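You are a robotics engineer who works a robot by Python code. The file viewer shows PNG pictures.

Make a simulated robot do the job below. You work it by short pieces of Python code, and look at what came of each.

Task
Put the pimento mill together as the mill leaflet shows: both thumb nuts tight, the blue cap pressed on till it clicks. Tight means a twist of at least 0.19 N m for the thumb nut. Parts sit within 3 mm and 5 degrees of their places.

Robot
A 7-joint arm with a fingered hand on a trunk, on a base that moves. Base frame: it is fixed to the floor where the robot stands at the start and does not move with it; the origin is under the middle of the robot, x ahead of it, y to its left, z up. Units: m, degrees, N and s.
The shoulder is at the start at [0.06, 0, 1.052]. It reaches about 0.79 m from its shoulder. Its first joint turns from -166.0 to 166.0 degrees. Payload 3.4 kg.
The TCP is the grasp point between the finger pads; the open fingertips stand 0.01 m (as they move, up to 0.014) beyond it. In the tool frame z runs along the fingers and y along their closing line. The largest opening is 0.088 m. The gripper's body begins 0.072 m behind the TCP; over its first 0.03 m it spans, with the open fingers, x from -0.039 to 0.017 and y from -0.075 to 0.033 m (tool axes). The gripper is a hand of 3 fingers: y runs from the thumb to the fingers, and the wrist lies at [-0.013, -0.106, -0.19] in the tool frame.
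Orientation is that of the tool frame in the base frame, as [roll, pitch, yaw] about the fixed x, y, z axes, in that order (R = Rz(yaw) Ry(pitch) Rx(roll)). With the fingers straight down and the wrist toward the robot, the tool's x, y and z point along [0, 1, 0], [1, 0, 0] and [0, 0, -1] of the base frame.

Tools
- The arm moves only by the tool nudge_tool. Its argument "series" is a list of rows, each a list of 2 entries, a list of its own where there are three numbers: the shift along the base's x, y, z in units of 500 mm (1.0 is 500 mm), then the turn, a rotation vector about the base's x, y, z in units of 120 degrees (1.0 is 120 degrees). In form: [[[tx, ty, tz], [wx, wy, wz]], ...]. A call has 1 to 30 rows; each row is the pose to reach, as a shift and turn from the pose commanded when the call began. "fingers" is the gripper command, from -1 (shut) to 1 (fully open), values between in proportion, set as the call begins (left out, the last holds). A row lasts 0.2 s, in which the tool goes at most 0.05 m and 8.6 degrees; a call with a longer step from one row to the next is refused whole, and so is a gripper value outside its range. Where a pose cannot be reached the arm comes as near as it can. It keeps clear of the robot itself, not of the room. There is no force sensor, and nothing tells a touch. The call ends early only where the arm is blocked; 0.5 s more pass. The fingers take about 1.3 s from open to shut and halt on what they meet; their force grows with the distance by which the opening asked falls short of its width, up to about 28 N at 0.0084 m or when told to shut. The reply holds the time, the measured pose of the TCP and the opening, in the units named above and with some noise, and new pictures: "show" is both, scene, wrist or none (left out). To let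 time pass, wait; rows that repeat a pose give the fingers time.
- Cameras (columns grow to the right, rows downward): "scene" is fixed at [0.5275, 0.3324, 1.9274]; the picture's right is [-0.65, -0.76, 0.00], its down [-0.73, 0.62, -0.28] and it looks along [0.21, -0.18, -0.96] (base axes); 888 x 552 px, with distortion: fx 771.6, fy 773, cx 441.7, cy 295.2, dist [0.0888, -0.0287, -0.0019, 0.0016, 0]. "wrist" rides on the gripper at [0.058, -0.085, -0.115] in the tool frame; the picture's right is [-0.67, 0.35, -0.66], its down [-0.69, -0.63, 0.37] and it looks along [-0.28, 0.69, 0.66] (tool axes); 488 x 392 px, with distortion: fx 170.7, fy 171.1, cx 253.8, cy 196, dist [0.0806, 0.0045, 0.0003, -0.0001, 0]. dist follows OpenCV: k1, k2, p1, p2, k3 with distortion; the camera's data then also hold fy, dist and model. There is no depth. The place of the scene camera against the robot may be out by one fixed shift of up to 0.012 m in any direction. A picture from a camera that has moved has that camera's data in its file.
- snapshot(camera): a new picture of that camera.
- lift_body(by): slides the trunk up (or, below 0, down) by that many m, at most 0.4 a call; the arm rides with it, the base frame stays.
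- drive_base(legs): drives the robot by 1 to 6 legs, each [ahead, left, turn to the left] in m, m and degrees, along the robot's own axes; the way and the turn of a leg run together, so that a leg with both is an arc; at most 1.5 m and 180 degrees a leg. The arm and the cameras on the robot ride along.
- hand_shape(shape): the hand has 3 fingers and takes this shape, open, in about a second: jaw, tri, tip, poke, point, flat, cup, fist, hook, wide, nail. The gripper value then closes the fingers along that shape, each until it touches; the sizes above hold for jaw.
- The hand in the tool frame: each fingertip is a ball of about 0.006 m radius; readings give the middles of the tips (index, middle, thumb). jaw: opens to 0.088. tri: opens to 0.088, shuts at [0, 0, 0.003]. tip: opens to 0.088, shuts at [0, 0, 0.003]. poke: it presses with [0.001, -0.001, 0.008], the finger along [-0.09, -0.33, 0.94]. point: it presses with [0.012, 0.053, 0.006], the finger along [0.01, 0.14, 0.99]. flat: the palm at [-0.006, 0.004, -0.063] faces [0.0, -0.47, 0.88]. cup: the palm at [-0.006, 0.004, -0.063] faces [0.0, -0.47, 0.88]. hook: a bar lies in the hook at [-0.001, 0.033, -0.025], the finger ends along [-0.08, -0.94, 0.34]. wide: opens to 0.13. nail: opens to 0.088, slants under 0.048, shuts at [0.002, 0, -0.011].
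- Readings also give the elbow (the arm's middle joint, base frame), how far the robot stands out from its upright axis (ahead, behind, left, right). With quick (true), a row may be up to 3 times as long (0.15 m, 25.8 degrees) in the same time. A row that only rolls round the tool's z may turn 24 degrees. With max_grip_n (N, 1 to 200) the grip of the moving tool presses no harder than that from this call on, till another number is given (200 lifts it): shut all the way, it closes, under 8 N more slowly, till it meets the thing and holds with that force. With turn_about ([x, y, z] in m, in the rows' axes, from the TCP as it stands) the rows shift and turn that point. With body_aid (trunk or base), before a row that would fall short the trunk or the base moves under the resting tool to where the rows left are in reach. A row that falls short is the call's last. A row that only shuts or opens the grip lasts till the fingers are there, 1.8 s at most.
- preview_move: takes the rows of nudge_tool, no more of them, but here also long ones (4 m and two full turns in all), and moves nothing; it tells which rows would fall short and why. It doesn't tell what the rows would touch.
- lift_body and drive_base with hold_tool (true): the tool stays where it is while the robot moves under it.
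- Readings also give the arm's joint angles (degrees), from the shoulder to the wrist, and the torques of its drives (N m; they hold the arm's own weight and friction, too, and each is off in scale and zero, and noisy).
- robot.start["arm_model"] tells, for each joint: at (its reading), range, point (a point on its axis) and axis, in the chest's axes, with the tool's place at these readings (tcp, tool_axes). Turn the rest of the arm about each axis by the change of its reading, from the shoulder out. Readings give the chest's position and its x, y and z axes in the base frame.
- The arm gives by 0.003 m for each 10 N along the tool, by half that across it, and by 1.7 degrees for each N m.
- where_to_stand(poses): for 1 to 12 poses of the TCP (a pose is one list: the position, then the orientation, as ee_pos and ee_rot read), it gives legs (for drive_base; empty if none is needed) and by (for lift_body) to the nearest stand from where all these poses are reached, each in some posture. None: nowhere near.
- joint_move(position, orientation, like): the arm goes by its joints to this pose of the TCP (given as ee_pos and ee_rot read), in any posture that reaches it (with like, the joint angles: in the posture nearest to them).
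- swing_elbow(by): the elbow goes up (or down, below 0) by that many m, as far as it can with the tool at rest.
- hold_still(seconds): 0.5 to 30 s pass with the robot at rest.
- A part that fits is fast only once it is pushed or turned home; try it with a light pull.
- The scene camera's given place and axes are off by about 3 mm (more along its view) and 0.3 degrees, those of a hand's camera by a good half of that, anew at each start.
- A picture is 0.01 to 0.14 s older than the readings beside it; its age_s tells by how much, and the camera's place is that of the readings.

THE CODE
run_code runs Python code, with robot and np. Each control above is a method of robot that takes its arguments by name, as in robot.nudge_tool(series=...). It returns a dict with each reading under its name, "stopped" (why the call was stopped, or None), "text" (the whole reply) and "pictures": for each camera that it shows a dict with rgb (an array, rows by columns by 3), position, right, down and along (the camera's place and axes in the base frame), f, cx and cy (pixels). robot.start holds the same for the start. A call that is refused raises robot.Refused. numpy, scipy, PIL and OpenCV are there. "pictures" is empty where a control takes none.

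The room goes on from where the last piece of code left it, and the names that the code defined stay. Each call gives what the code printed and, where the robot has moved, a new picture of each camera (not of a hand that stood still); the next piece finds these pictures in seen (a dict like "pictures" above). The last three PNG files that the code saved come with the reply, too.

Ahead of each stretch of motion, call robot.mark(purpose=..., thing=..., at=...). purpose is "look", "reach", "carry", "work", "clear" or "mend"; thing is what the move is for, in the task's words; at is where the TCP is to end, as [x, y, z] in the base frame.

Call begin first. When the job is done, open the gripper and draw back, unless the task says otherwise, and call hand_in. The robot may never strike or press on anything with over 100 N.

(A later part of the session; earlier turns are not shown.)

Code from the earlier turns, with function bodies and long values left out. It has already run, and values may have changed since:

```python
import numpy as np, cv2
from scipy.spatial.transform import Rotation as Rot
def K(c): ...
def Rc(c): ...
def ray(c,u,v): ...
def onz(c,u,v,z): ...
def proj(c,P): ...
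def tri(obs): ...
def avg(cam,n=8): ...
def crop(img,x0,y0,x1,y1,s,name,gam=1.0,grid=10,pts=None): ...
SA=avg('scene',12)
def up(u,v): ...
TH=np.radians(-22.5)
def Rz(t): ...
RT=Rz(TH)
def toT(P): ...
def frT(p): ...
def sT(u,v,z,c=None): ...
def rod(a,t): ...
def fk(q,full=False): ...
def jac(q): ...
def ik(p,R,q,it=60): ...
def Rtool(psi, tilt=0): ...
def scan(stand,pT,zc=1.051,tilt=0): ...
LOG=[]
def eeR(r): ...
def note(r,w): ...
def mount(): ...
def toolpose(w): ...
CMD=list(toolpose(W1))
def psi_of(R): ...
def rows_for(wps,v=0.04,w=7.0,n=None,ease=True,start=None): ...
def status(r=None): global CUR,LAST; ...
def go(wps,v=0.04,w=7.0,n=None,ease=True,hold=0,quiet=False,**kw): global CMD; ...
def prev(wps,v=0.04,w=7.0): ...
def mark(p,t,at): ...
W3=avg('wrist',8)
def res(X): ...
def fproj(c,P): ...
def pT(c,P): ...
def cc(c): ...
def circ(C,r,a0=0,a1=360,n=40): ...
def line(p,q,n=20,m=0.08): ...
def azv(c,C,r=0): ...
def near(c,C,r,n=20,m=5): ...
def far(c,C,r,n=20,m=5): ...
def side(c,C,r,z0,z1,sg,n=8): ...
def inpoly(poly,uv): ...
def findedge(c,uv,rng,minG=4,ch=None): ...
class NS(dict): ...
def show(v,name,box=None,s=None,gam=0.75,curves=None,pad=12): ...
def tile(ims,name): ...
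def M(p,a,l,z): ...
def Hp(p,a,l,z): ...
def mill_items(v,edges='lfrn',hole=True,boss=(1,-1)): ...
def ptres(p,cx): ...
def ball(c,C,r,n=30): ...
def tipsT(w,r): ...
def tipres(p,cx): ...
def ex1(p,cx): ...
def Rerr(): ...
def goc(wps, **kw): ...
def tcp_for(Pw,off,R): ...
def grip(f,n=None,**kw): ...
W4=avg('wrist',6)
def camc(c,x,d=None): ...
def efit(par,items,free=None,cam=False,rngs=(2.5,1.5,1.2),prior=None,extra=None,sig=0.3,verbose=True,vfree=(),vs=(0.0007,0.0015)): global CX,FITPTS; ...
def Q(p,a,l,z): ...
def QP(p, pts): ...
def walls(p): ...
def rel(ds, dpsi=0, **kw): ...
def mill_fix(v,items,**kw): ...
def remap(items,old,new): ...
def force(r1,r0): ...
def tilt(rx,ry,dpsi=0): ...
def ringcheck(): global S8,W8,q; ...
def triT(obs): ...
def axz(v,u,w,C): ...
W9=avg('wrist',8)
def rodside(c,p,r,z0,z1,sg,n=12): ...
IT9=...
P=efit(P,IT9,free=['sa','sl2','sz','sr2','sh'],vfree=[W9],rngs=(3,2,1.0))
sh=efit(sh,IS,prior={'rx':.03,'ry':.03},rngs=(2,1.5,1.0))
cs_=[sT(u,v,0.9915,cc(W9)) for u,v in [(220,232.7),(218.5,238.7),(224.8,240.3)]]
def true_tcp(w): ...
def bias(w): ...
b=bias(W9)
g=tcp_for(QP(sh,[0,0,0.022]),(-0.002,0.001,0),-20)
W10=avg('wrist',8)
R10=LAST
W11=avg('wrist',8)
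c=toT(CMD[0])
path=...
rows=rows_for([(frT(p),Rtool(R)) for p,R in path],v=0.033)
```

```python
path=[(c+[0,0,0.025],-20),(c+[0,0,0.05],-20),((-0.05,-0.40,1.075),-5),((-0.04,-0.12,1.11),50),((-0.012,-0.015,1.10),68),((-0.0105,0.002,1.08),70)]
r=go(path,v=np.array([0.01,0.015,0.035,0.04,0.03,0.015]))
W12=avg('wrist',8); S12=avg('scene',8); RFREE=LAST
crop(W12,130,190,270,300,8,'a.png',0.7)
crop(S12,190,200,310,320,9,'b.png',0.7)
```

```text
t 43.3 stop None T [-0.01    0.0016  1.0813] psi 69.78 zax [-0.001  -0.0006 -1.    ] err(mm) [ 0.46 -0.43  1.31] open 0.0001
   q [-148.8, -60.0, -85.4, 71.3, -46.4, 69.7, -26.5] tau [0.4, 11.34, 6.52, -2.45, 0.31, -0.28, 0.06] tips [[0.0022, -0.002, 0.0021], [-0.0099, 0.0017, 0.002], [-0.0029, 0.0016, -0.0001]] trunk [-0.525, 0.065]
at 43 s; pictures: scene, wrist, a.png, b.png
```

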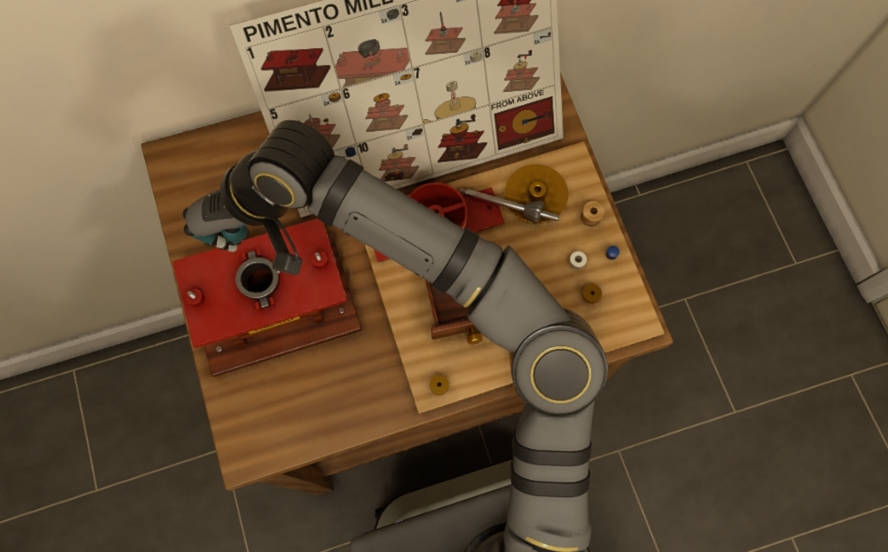

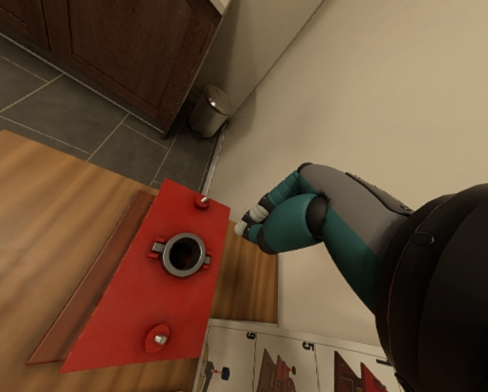

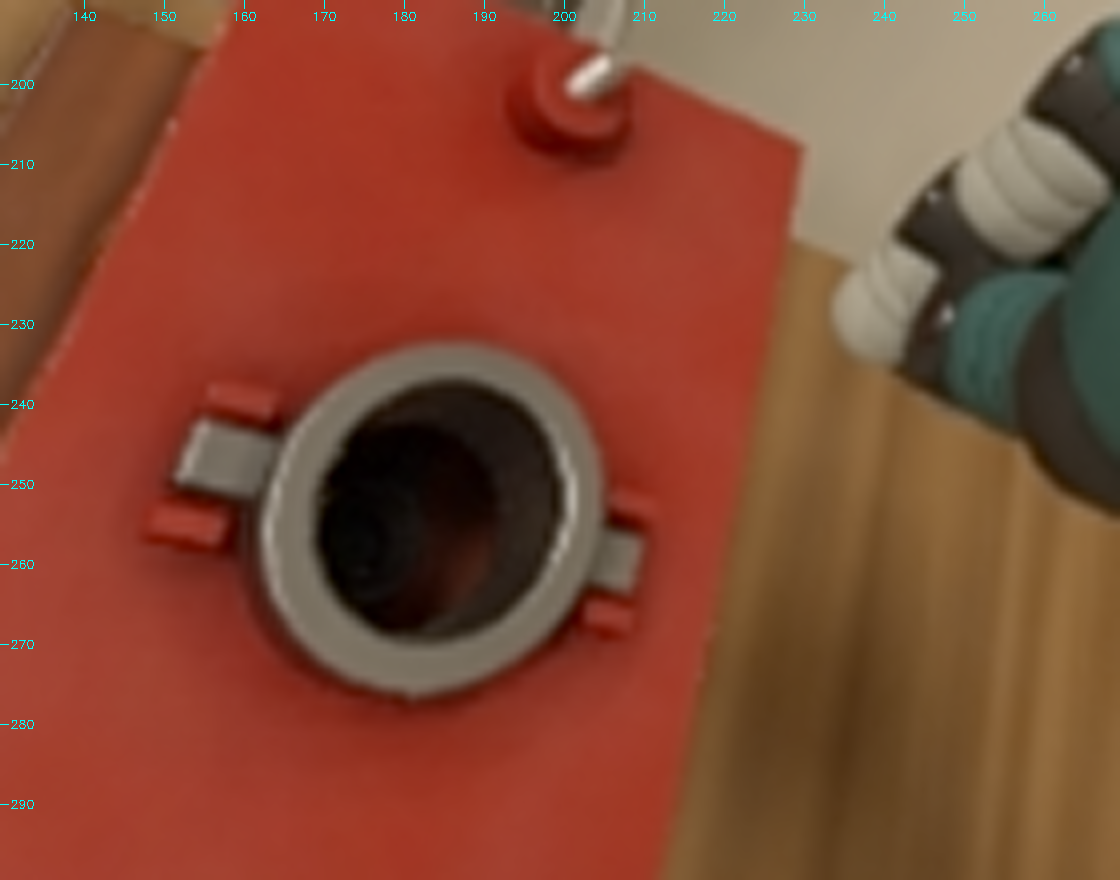

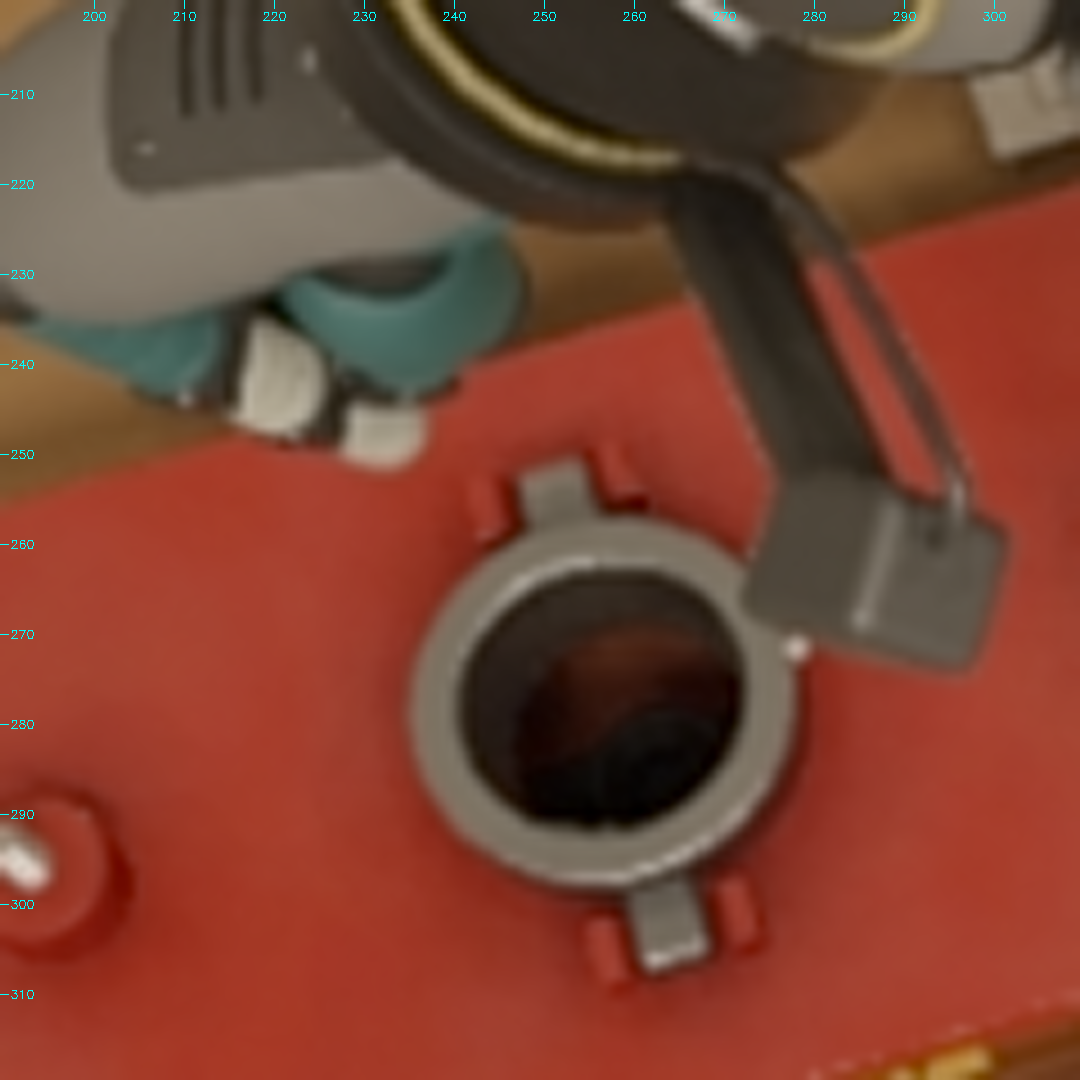

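```python
crop(S12,420,150,630,270,7,'a.png',0.7)
d=np.abs(S12['rgb']-SA['rgb']*S12['rgb'][330:400,600:650].mean()/SA['rgb'][330:400,600:650].mean()).sum(2)
crop(np.stack([d]*3,-1)*2,340,130,690,420,4,'b.png',1)
print(LAST['text'])
```

```text
time_s: 43.3
ee_pos: [0.9151, 0.3251, 1.0804]
ee_rot: [180.0, 0.0, 137.3]
opening: 0.0001
shape: jaw
fingertips: [[0.0022, -0.002, 0.0021], [-0.0099, 0.0017, 0.002], [-0.0029, 0.0016, -0.0001]]
joint angles: [-148.8, -60.0, -85.4, 71.3, -46.4, 69.7, -26.5]
joint torques: [0.4, 11.34, 6.52, -2.45, 0.31, -0.28, 0.06]
elbow: [0.5628, 0.1533, 1.1857]
joints allow a turn about the tool's z of: [90.0, -20.0]
trunk travel left (down, up): [-0.525, 0.065]
robot x, y, heading: [0.3454, 0.3424, -22.6]
stands out: [0.569, 0.273, 0.279, 0.274]
chest position: [0.3488, 0.3407, 1.0515]
chest axes: [[0.9224, -0.3862, 0.0], [0.3862, 0.9224, -0.0005], [0.0002, 0.0005, 1.0]]
at 43 s; pictures: a.png, b.png
```

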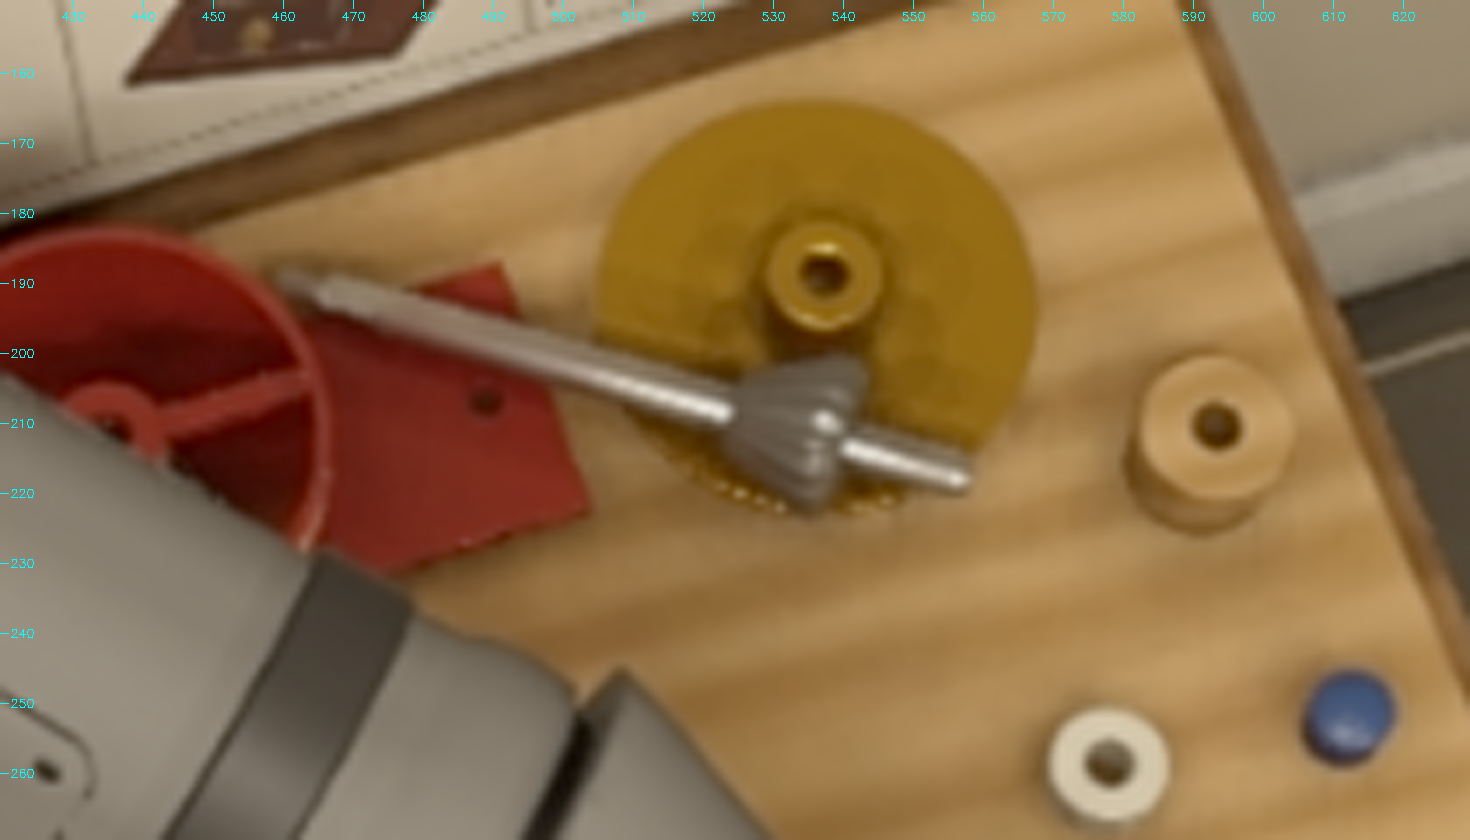

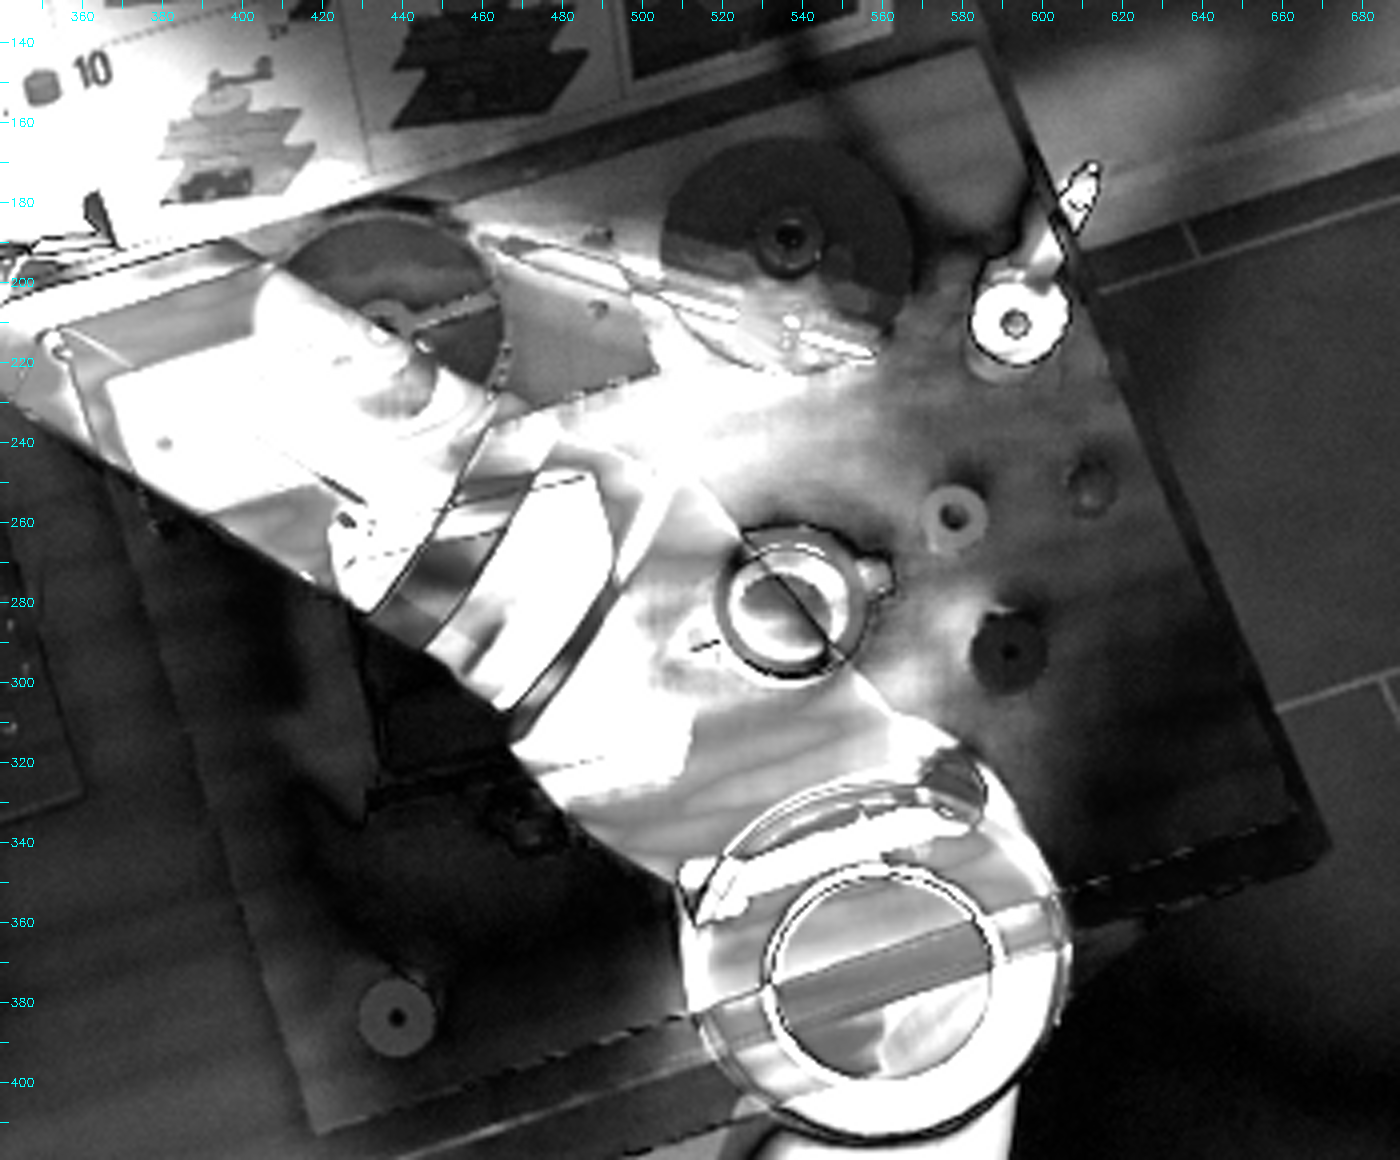

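```python
cS=cc(SA)
foot=sT(557.5,218.6,0.871,cS); tipp=sT(459,189.5,0.853,cS); print(foot,tipp,np.linalg.norm(tipp-foot))
u=(tipp-foot)/np.linalg.norm(tipp-foot); hd=np.degrees(np.arctan2(u[1],u[0])); print(hd,foot+0.085*u)
g=foot+0.085*u
mark('mend','shaft with grinding cone',g)
path=[((-0.03,-0.15,1.06),35),((0.0,-0.33,0.99),hd-90+10),((g[0],g[1],0.915),hd-90)]
prev(path+[(g,hd-90)])
r=go(path,fingers=-0.15)
W13=avg('wrist',8); S13=avg('scene',8)
crop(W13,130,150,300,310,7,'a.png',0.7)
```

```text
[-0.0267 -0.4301  0.871 ] [ 0.0689 -0.31    0.853 ] 0.1545374647664508
51.51111146568496 [ 0.0259 -0.3641  0.8611]
21 every row is in reach
fingertips at the last pose, as now bent (base frame): [[0.809, -0.025, 0.86], [0.799, -0.033, 0.86], [0.805, -0.03, 0.862]]
t 47.8 stop None T [ 0.0271 -0.3666  0.9141] psi -38.61 zax [-0.0006  0.0048 -1.    ] err(mm) [ 1.23 -2.53 -0.87] open 0.0369
   q [-124.9, -41.8, -126.5, 97.2, -79.5, 42.8, 76.0] tau [-0.58, 10.04, 4.0, -4.72, -0.17, -0.01, 0.02] tips [[0.0054, 0.0237, 0.0029], [-0.0092, 0.0248, 0.0031], [0.0003, -0.026, 0.0026]] trunk [-0.525, 0.065]
at 48 s; pictures: scene, wrist, a.png
```

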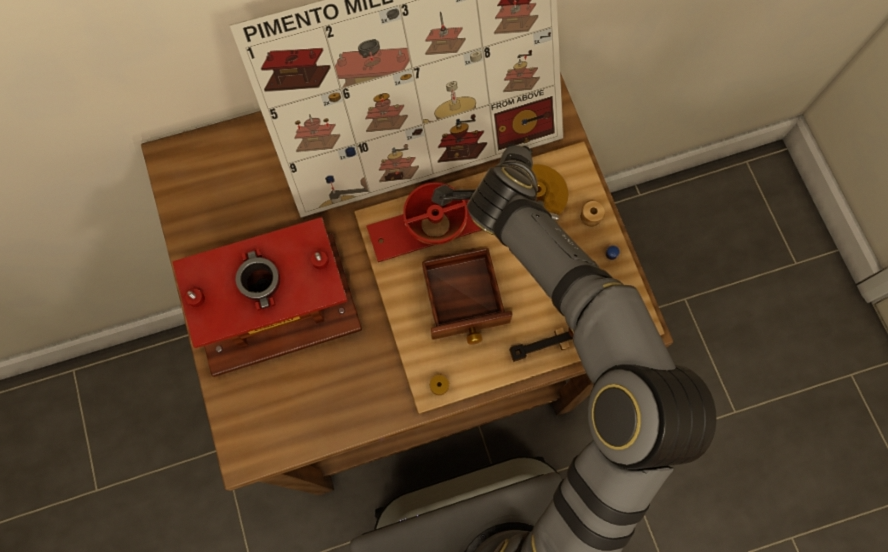

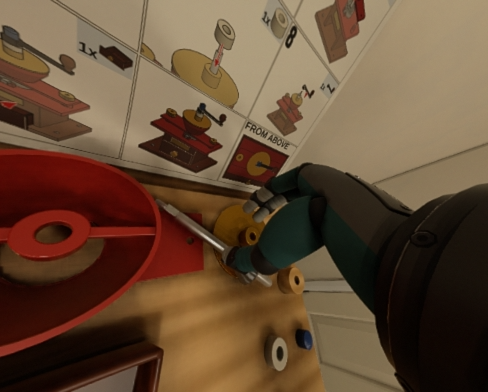

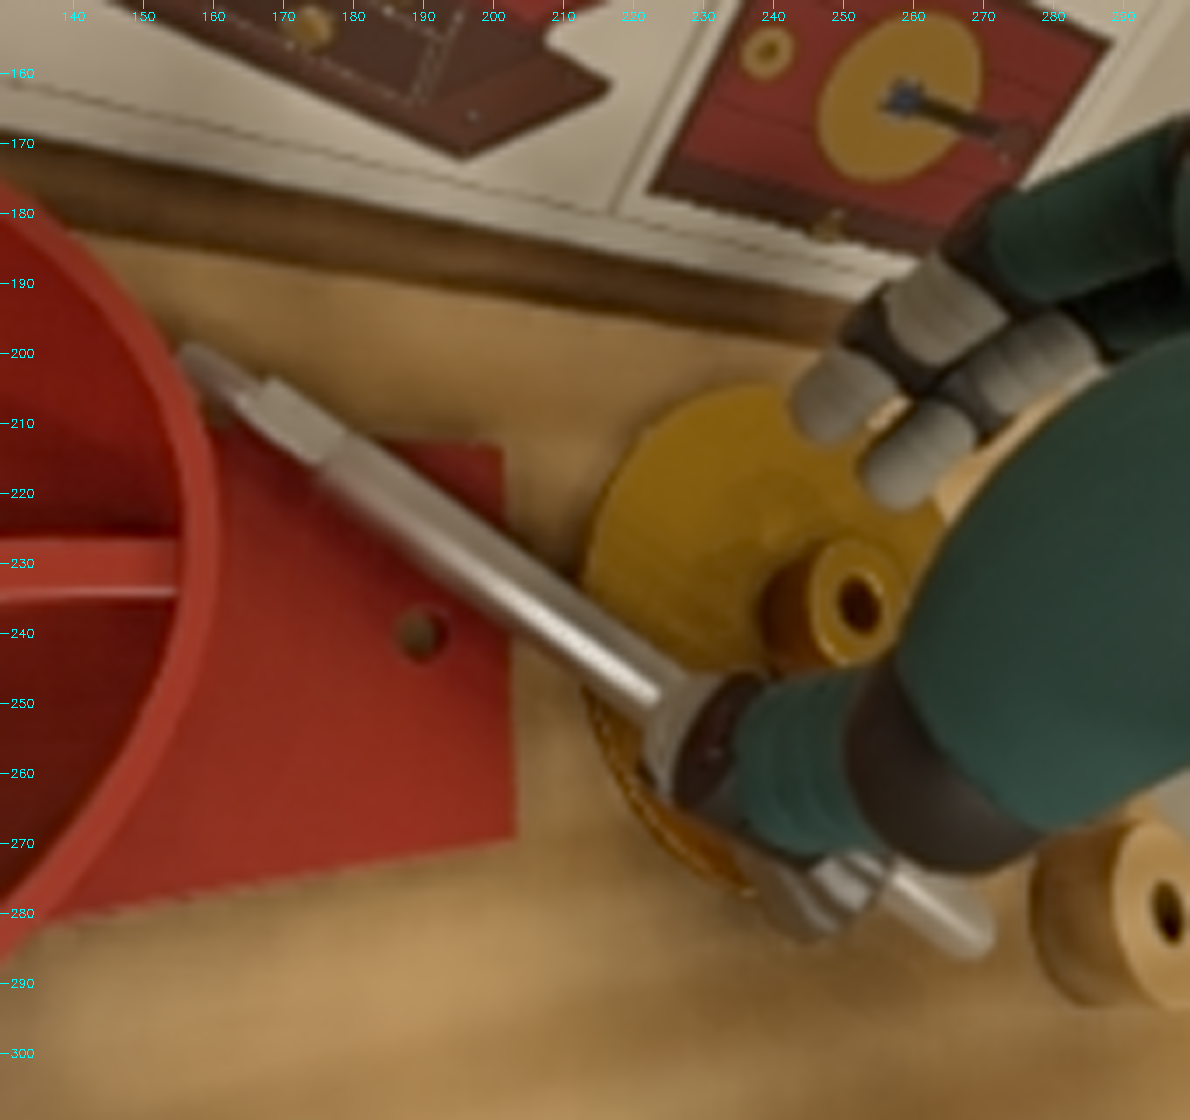

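```python
IT13=[(W13,lambda p,c:circ((p.la,p.ll,p.lz),p.lr,10,110,30)),(W13,lambda p,c:line(Hp(p,p.pw,-p.ph,p.pz),Hp(p,-p.pw,-p.ph,p.pz),15),{'mask':[[(190,210),(215,210),(215,245),(190,245)]]}),
      (W13,lambda p,c:far(c,Hp(p,0,0,p.hz),p.hr,50,20)),(W13,lambda p,c:far(c,(p.sa,p.sl2,p.sz),p.sr2,24,10),{'ch':(0,0,1)})]
P.update(hh=0.0055,ho=0.012,hhz=P.hz,ph2=0.085,pr=0.0036)
IH=[(v,lambda p,c:circ(Hp(p,0,0,p.hhz),p.hh,0,360,30)) for v in(W13,W3,W4,SA)]
P=efit(P,IT13+IH,free=['hh','hhz'],vfree=[W13],rngs=(4,2,1.0))
def shaftR(p): return Rot.from_rotvec([0,0,p.hd]).as_matrix()@Rot.from_rotvec([0,np.pi/2+p.dn,0]).as_matrix()
def rod2(c,A,B,r,sg,n=14):
    C=toT(c['position']); u=(B-A)/np.linalg.norm(B-A); d=C-A; d-=u*(d@u); D=np.linalg.norm(d); d/=D; w=np.cross(u,d); k=r/D
    o=r*(k*d+sg*np.sqrt(1-k*k)*w); return line(A+o,B+o,n,0)
def axp(p,s): return np.array([p.a,p.l,p.z])+(s-0.085)*shaftR(p)[:,2]
ly=NS(a=g[0],l=g[1],z=g[2],hd=np.radians(hd),dn=0.12)
IL=[(v,lambda p,c,sg=sg,s0=s0,s1=s1:rod2(c,axp(p,s0),axp(p,s1),0.005,sg)) for v,s0,s1 in((W13,0.07,0.122),(S12,0.056,0.122),(W13,0.003,0.014),(S12,0.003,0.02)) for sg in(1,-1)]
def exl(p,cx): return np.r_[(pT(cc(W13),axp(p,0.153))[0]-[155.7,199.7])/1.0,(pT(cc(S12),axp(p,0.0))[0]-[557.5,218.6])/0.7]
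ly=efit(ly,IL,extra=exl,prior={'hd':.1,'dn':.1},rngs=(2,1.5,1.0))
print([axp(ly,s) for s in(0,0.025,0.085,0.14,0.153)])
tile([show(W13,None,(140,185,290,300),6),show(S12,None,(450,175,570,235),7)],'a.png')
show(W13,'b.png',(0,190,110,290),9,curves=[circ(Hp(P,0,0,P.hhz),P.hh),circ(Hp(P,0,0,P.hhz),P.ho)])
```

```text
cost 52.2 hh=0.0056(0.03) hhz=0.8964(0.06)
res 0:22/0.06/0.17 1:6/0.03/0.21 2:25/-0.01/0.22 3:24/0.06/0.11 4:27/-0.23/0.44 5:30/0.34/0.11 6:30/0.26/0.24 7:30/0.21/0.15
  view d (T, mm, mrad) [0.11 0.42 0.52] [-0.75  2.55 -0.45]
cost 3.2 a=0.0264(0.91) l=-0.3639(0.80) z=0.8617(2.16) hd=0.9117(22.46) dn=0.1007(50.57)
res 0:14/0.01/0.06 1:9/-0.00/0.14 2:14/0.01/0.08 5:7/0.15/0.03 6:14/-0.13/0.04 7:3/0.07/0.08
[array([-0.0254, -0.4308,  0.8703]), array([-0.0102, -0.4111,  0.8678]), array([ 0.0264, -0.3639,  0.8617]), array([ 0.0599, -0.3207,  0.8562]), array([ 0.0678, -0.3105,  0.8549])]
at 48 s; pictures: a.png, b.png
```

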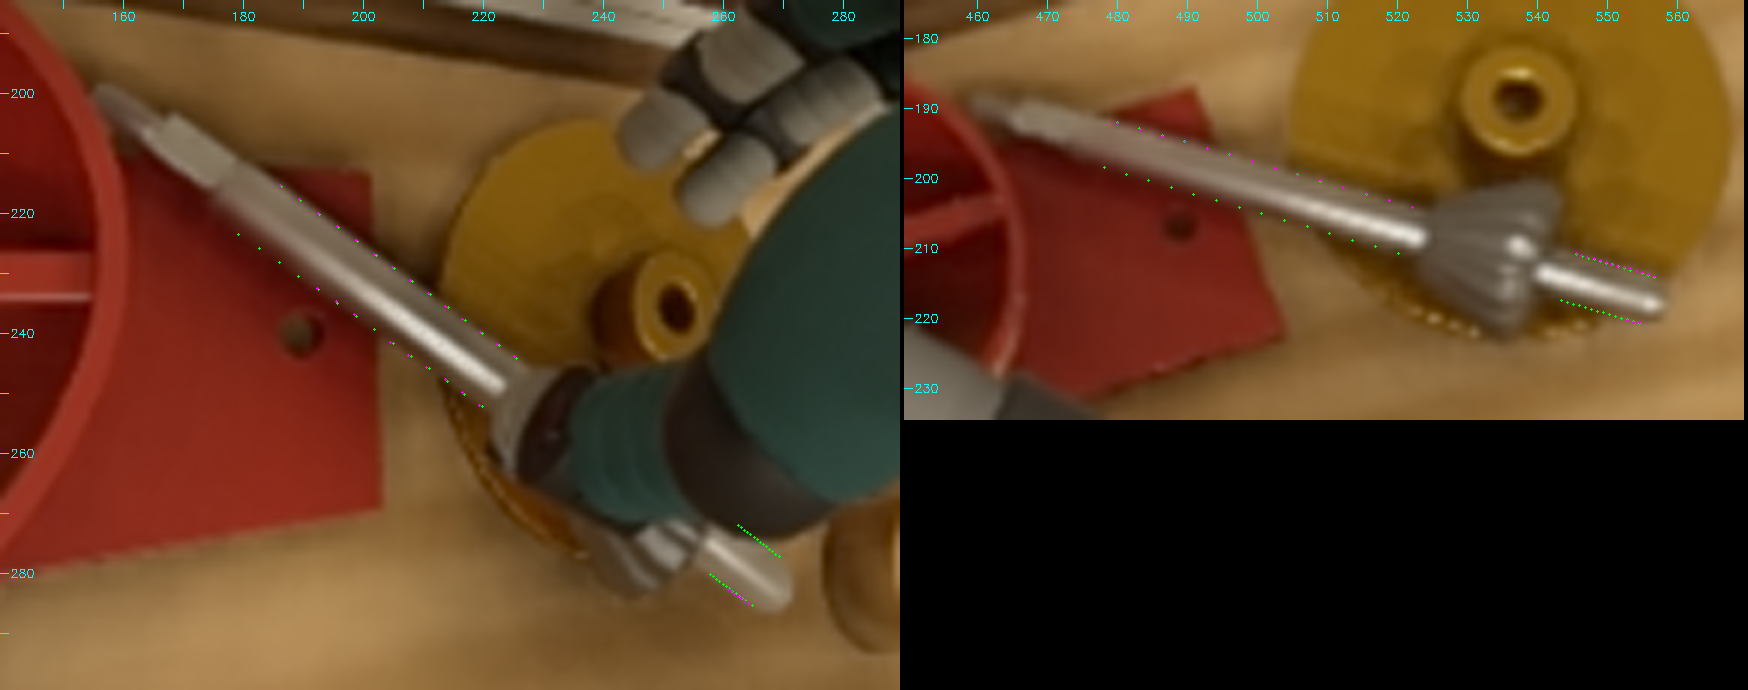

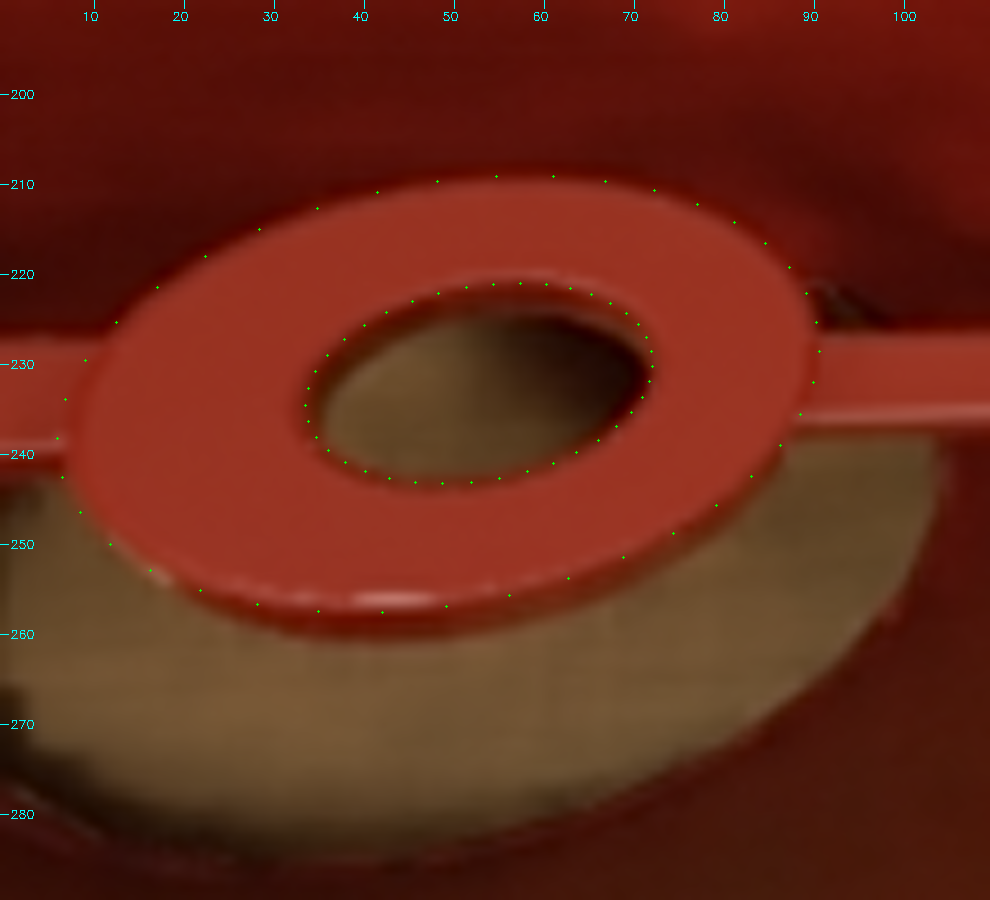

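```python
def Rside(phi,pitch=90):
    # pitch 0: fingers down with tool x heading phi; pitch 90: tool x up, fingers heading phi
    return Rz(TH+np.radians(phi))@Rot.from_rotvec([0,-np.radians(pitch),0]).as_matrix()@np.array([[1,0,0],[0,-1,0],[0,0,-1.]])
hd=np.degrees(ly.hd); Rg=Rside(hd,-np.degrees(ly.dn))
print(RT.T@Rg[:,0],shaftR(ly)[:,2],psi_of(Rg))
b=bias(W13); print(b*1e3)
gs=axp(ly,0.085)-0.0012*(RT.T@Rg[:,2]); print(gs)
for phi in (0,25,45):
    path=[(gs,Rg),(gs+[-0.005,-0.005,0.07],Rside(hd,5)),((-0.01,-0.28,1.02),Rside(hd*0.7+phi*0.3,45)),((-0.03,-0.13,1.08),Rside(hd*0.3+0.7*phi,82)),((-0.008,0,1.06),Rside(phi)),((-0.008,0,0.985),Rside(phi))]
    print('phi',phi); prev(path)
```

```text
[ 0.6093  0.7865 -0.1005] [ 0.6093  0.7865 -0.1005] -37.76283746314857
[ 1.3416 -2.1117 -0.3532]
[ 0.0265 -0.3639  0.8629]
phi 0
24 every row is in reach
fingertips at the last pose, as now bent (base frame): [[0.909, 0.298, 0.991], [0.908, 0.297, 0.977], [0.927, 0.345, 0.986]]
phi 25
23 every row is in reach
fingertips at the last pose, as now bent (base frame): [[0.919, 0.298, 0.991], [0.919, 0.297, 0.977], [0.916, 0.348, 0.986]]
phi 45
23 every row is in reach
fingertips at the last pose, as now bent (base frame): [[0.927, 0.301, 0.991], [0.927, 0.3, 0.977], [0.907, 0.346, 0.986]]
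at 48 s; pictures: scene, wrist
```

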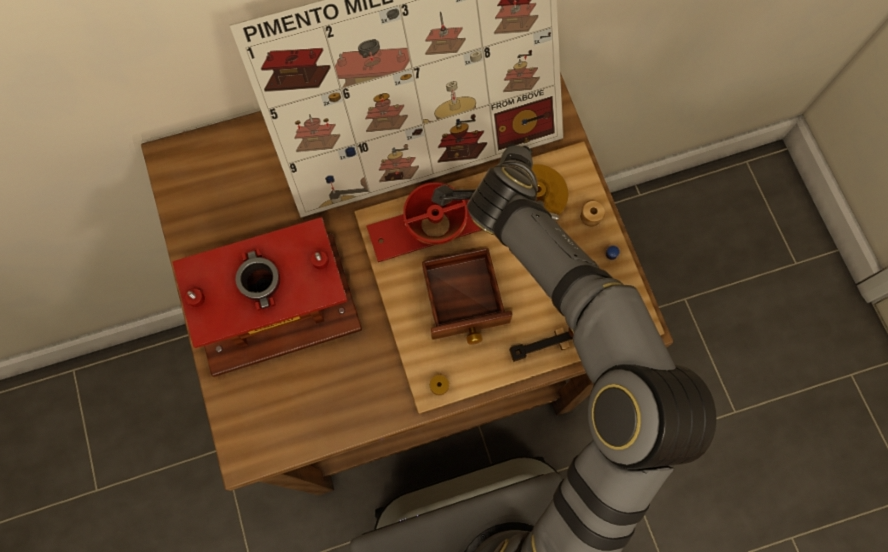

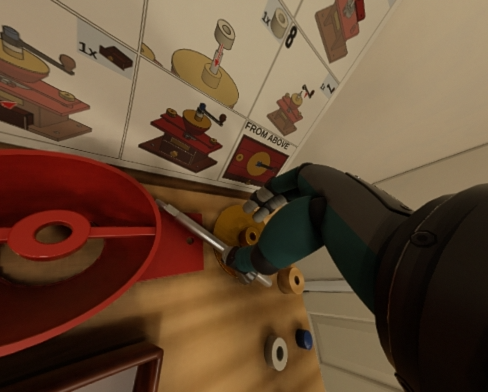

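```python
r=go([(gs-b-0.022*(RT.T@Rg[:,2]),Rg),(gs-b,Rg)],v=np.array([0.015,0.01]),fingers=-0.3)
W14=avg('wrist',8); W14['d']=W13['d'].copy()
efit(P,remap(IT13,W13,W14)+remap(IH,W13,W14),free=[],vfree=[W14],rngs=(4,2,1.0))
Rt=CMD[1]
print('rod in tool',(Rt.T@RT@(axp(ly,0.085)-true_tcp(W14)))*1e3, force(LAST,LOG[-2][0])[0])
show(W14,'a.png',(160,150,310,290),7,curves=[rod2(cc(W14),axp(ly,0.05),axp(ly,0.128),0.005,s) for s in(1,-1)]+[ball(cc(W14),t+W14['d'][:3]@RT,0.006) for t in tipsT(W14,LAST)])
```

```text
t 49.3 stop None T [ 0.0276 -0.3633  0.8646] psi -37.68 zax [-0.0567 -0.0778 -0.9954] err(mm) [ 2.51 -1.53  1.34] open 0.0321
   q [-128.3, -50.8, -126.8, 96.4, -93.1, 49.0, 82.4] tau [-0.52, 10.74, 4.34, -3.78, -0.34, -0.05, 0.1] tips [[0.0051, 0.0198, 0.0022], [-0.0087, 0.0206, 0.003], [-0.0003, -0.0219, 0.0011]] trunk [-0.525, 0.065]
cost 35.2 
res 0:13/-0.18/0.30 1:10/-0.08/0.48 2:28/-0.06/0.24 3:24/0.03/0.12 4:26/-0.13/0.28
  view d (T, mm, mrad) [-0.51 -0.08 -0.71] [-2.54  1.84 -2.88]
rod in tool [-0.6958 -0.2139  2.2594] [ 3.886  -1.3854 -2.7763]
at 49 s; pictures: scene, wrist, a.png
```

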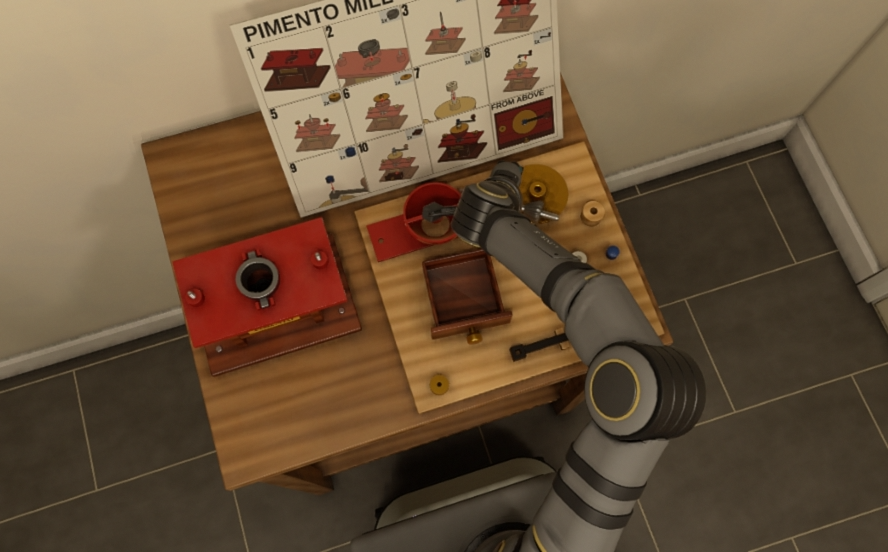

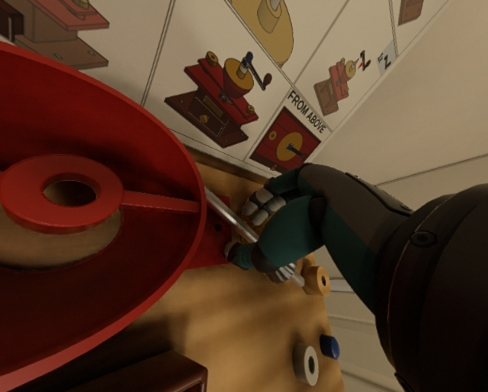

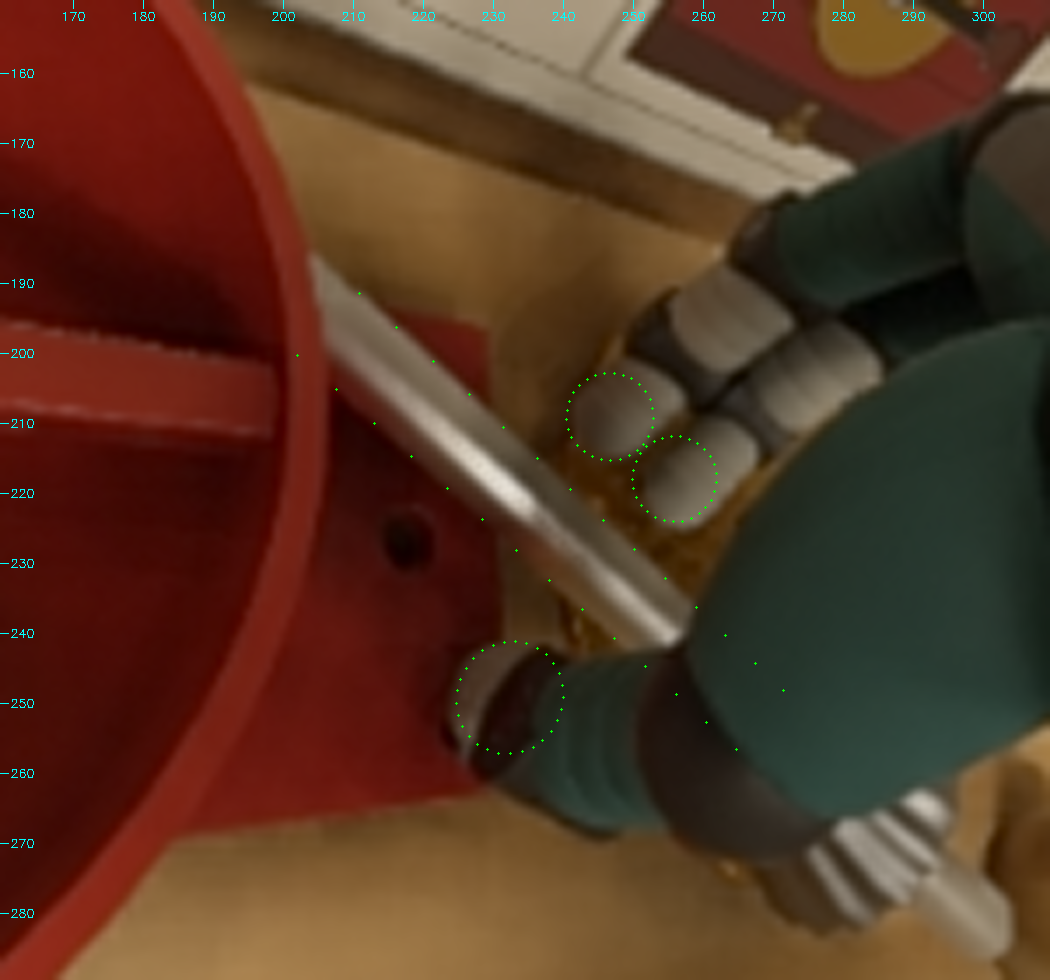

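```python
r=rel([(0,0,-0.0016)],n=1,hold=4,fingers=-1,max_grip_n=22)
W15=avg('wrist',8); W15['d']=W14['d'].copy()
efit(P,remap(IT13,W13,W15)+remap(IH,W13,W15),free=[],vfree=[W15],rngs=(4,2,1.0))
print('rod in tool',(Rt.T@RT@(axp(ly,0.085)-true_tcp(W15)))*1e3, force(LAST,LOG[-2][0])[0])
show(W15,'a.png',(160,150,310,290),7,curves=[rod2(cc(W15),axp(ly,0.0),axp(ly,0.128),0.005,s,30) for s in(1,-1)]+[ball(cc(W15),t+W15['d'][:3]@RT,0.006) for t in tipsT(W15,LAST)])
```

```text
t 50.9 stop None T [ 0.0257 -0.364   0.8629] psi -37.73 zax [-0.057  -0.0787 -0.9953] err(mm) [ 0.6  -2.29  1.24] open 0.0077
   q [-128.2, -50.9, -126.9, 96.5, -93.3, 48.9, 82.5] tau [-0.27, 9.94, 4.2, -3.38, -0.17, 0.08, 0.06] tips [[0.0049, 0.0063, 0.004], [-0.0093, 0.0071, 0.0038], [-0.0007, -0.0138, 0.0024]] trunk [-0.525, 0.065]
   moved(mm) [-1.91 -0.76 -1.71]
cost 31.1 
res 0:7/0.35/0.47 1:7/0.13/0.40 2:29/-0.02/0.21 3:24/0.06/0.14 4:28/-0.02/0.31
  view d (T, mm, mrad) [ 0.91  0.06 -0.36] [ 0.19  2.54 -2.14]
rod in tool [-0.0447 -0.203   0.8316] [0.2857 0.0049 1.4037]
at 51 s; pictures: scene, wrist, a.png
```

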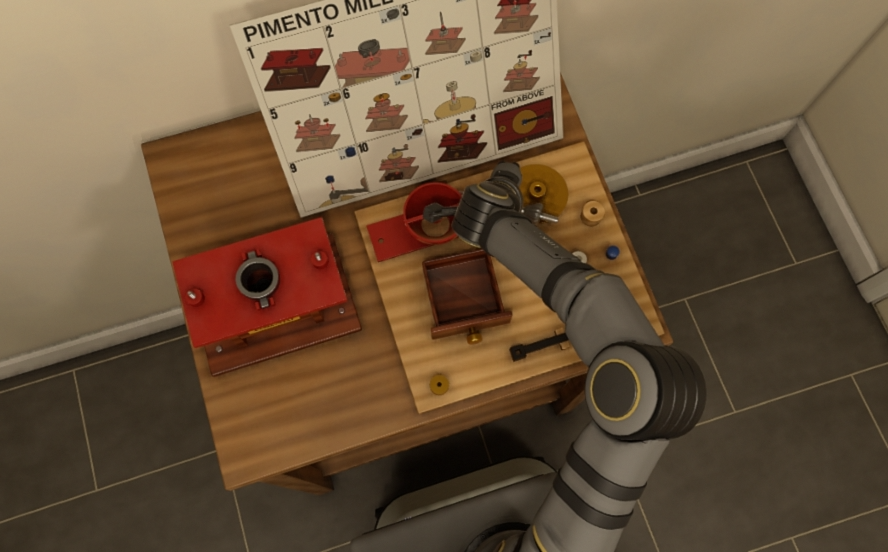

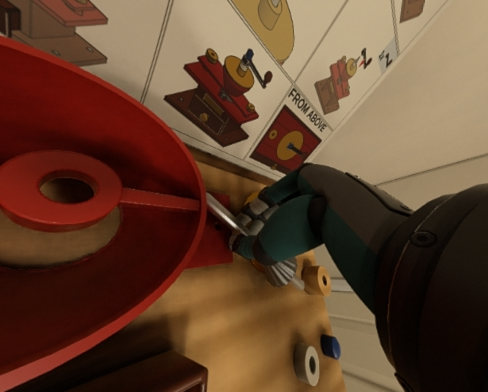

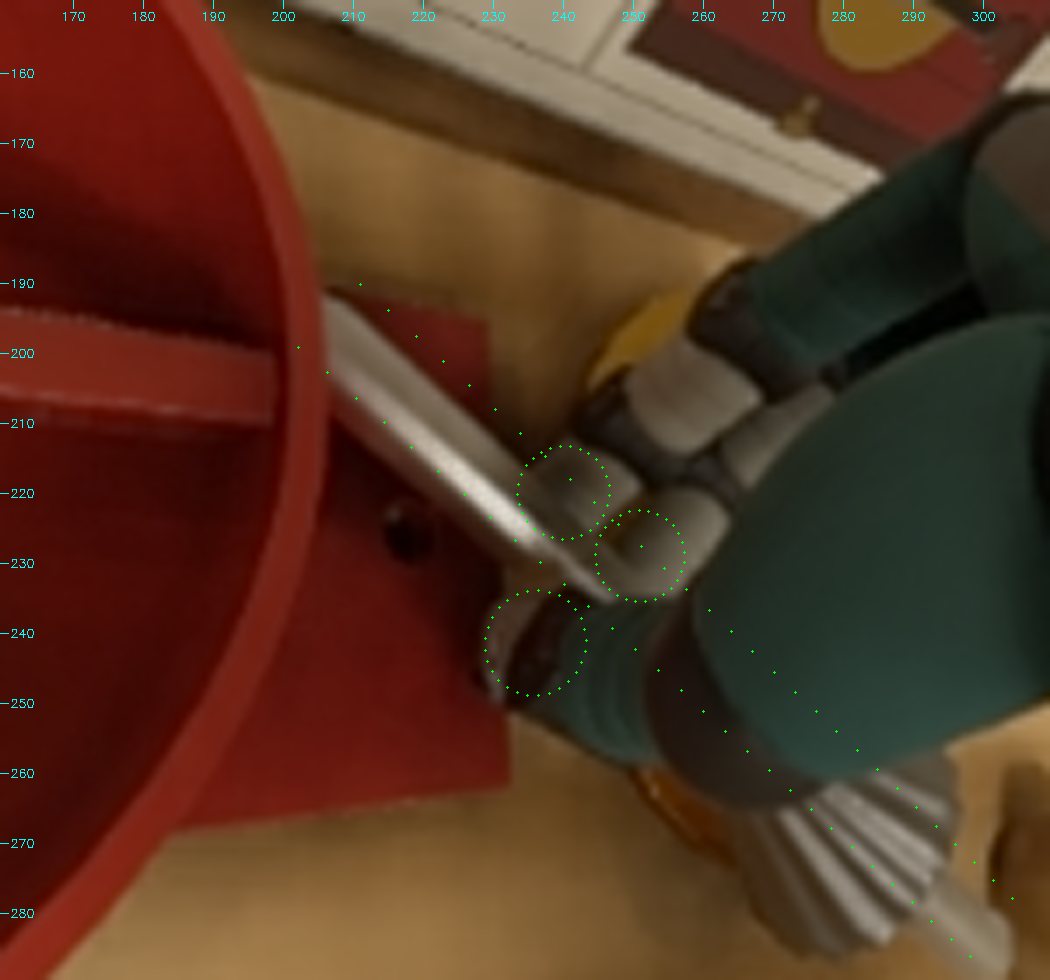

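```python
c=toT(CMD[0]); mark('carry','shaft with grinding cone',(-0.008,0,0.985))
r=go([(c+[0,0,0.012],CMD[1]),(c+[-0.006,-0.004,0.045],Rside(hd,0))],v=np.array([0.006,0.012]),w=3)
W16=avg('wrist',8); S16=avg('scene',8)
tile([crop(W15,160,150,320,300,5,None,0.7),crop(W16,160,150,320,300,5,None,0.7)],'a.png')
```

```text
t 52.8 stop None T [ 0.0198 -0.3689  0.9067] psi -37.74 zax [ 0.0011  0.0046 -1.    ] err(mm) [ 0.66 -3.15  0.04] open 0.0003
   q [-119.4, -45.7, -120.0, 99.4, -86.0, 45.4, 77.6] tau [-0.11, 10.43, 4.92, -4.02, -0.21, -0.12, 0.01] tips [[0.0041, -0.0016, 0.0022], [-0.0109, 0.0012, 0.0017], [-0.0026, 0.0005, -0.0012]] trunk [-0.525, 0.065]
at 53 s; pictures: scene, wrist, a.png
```

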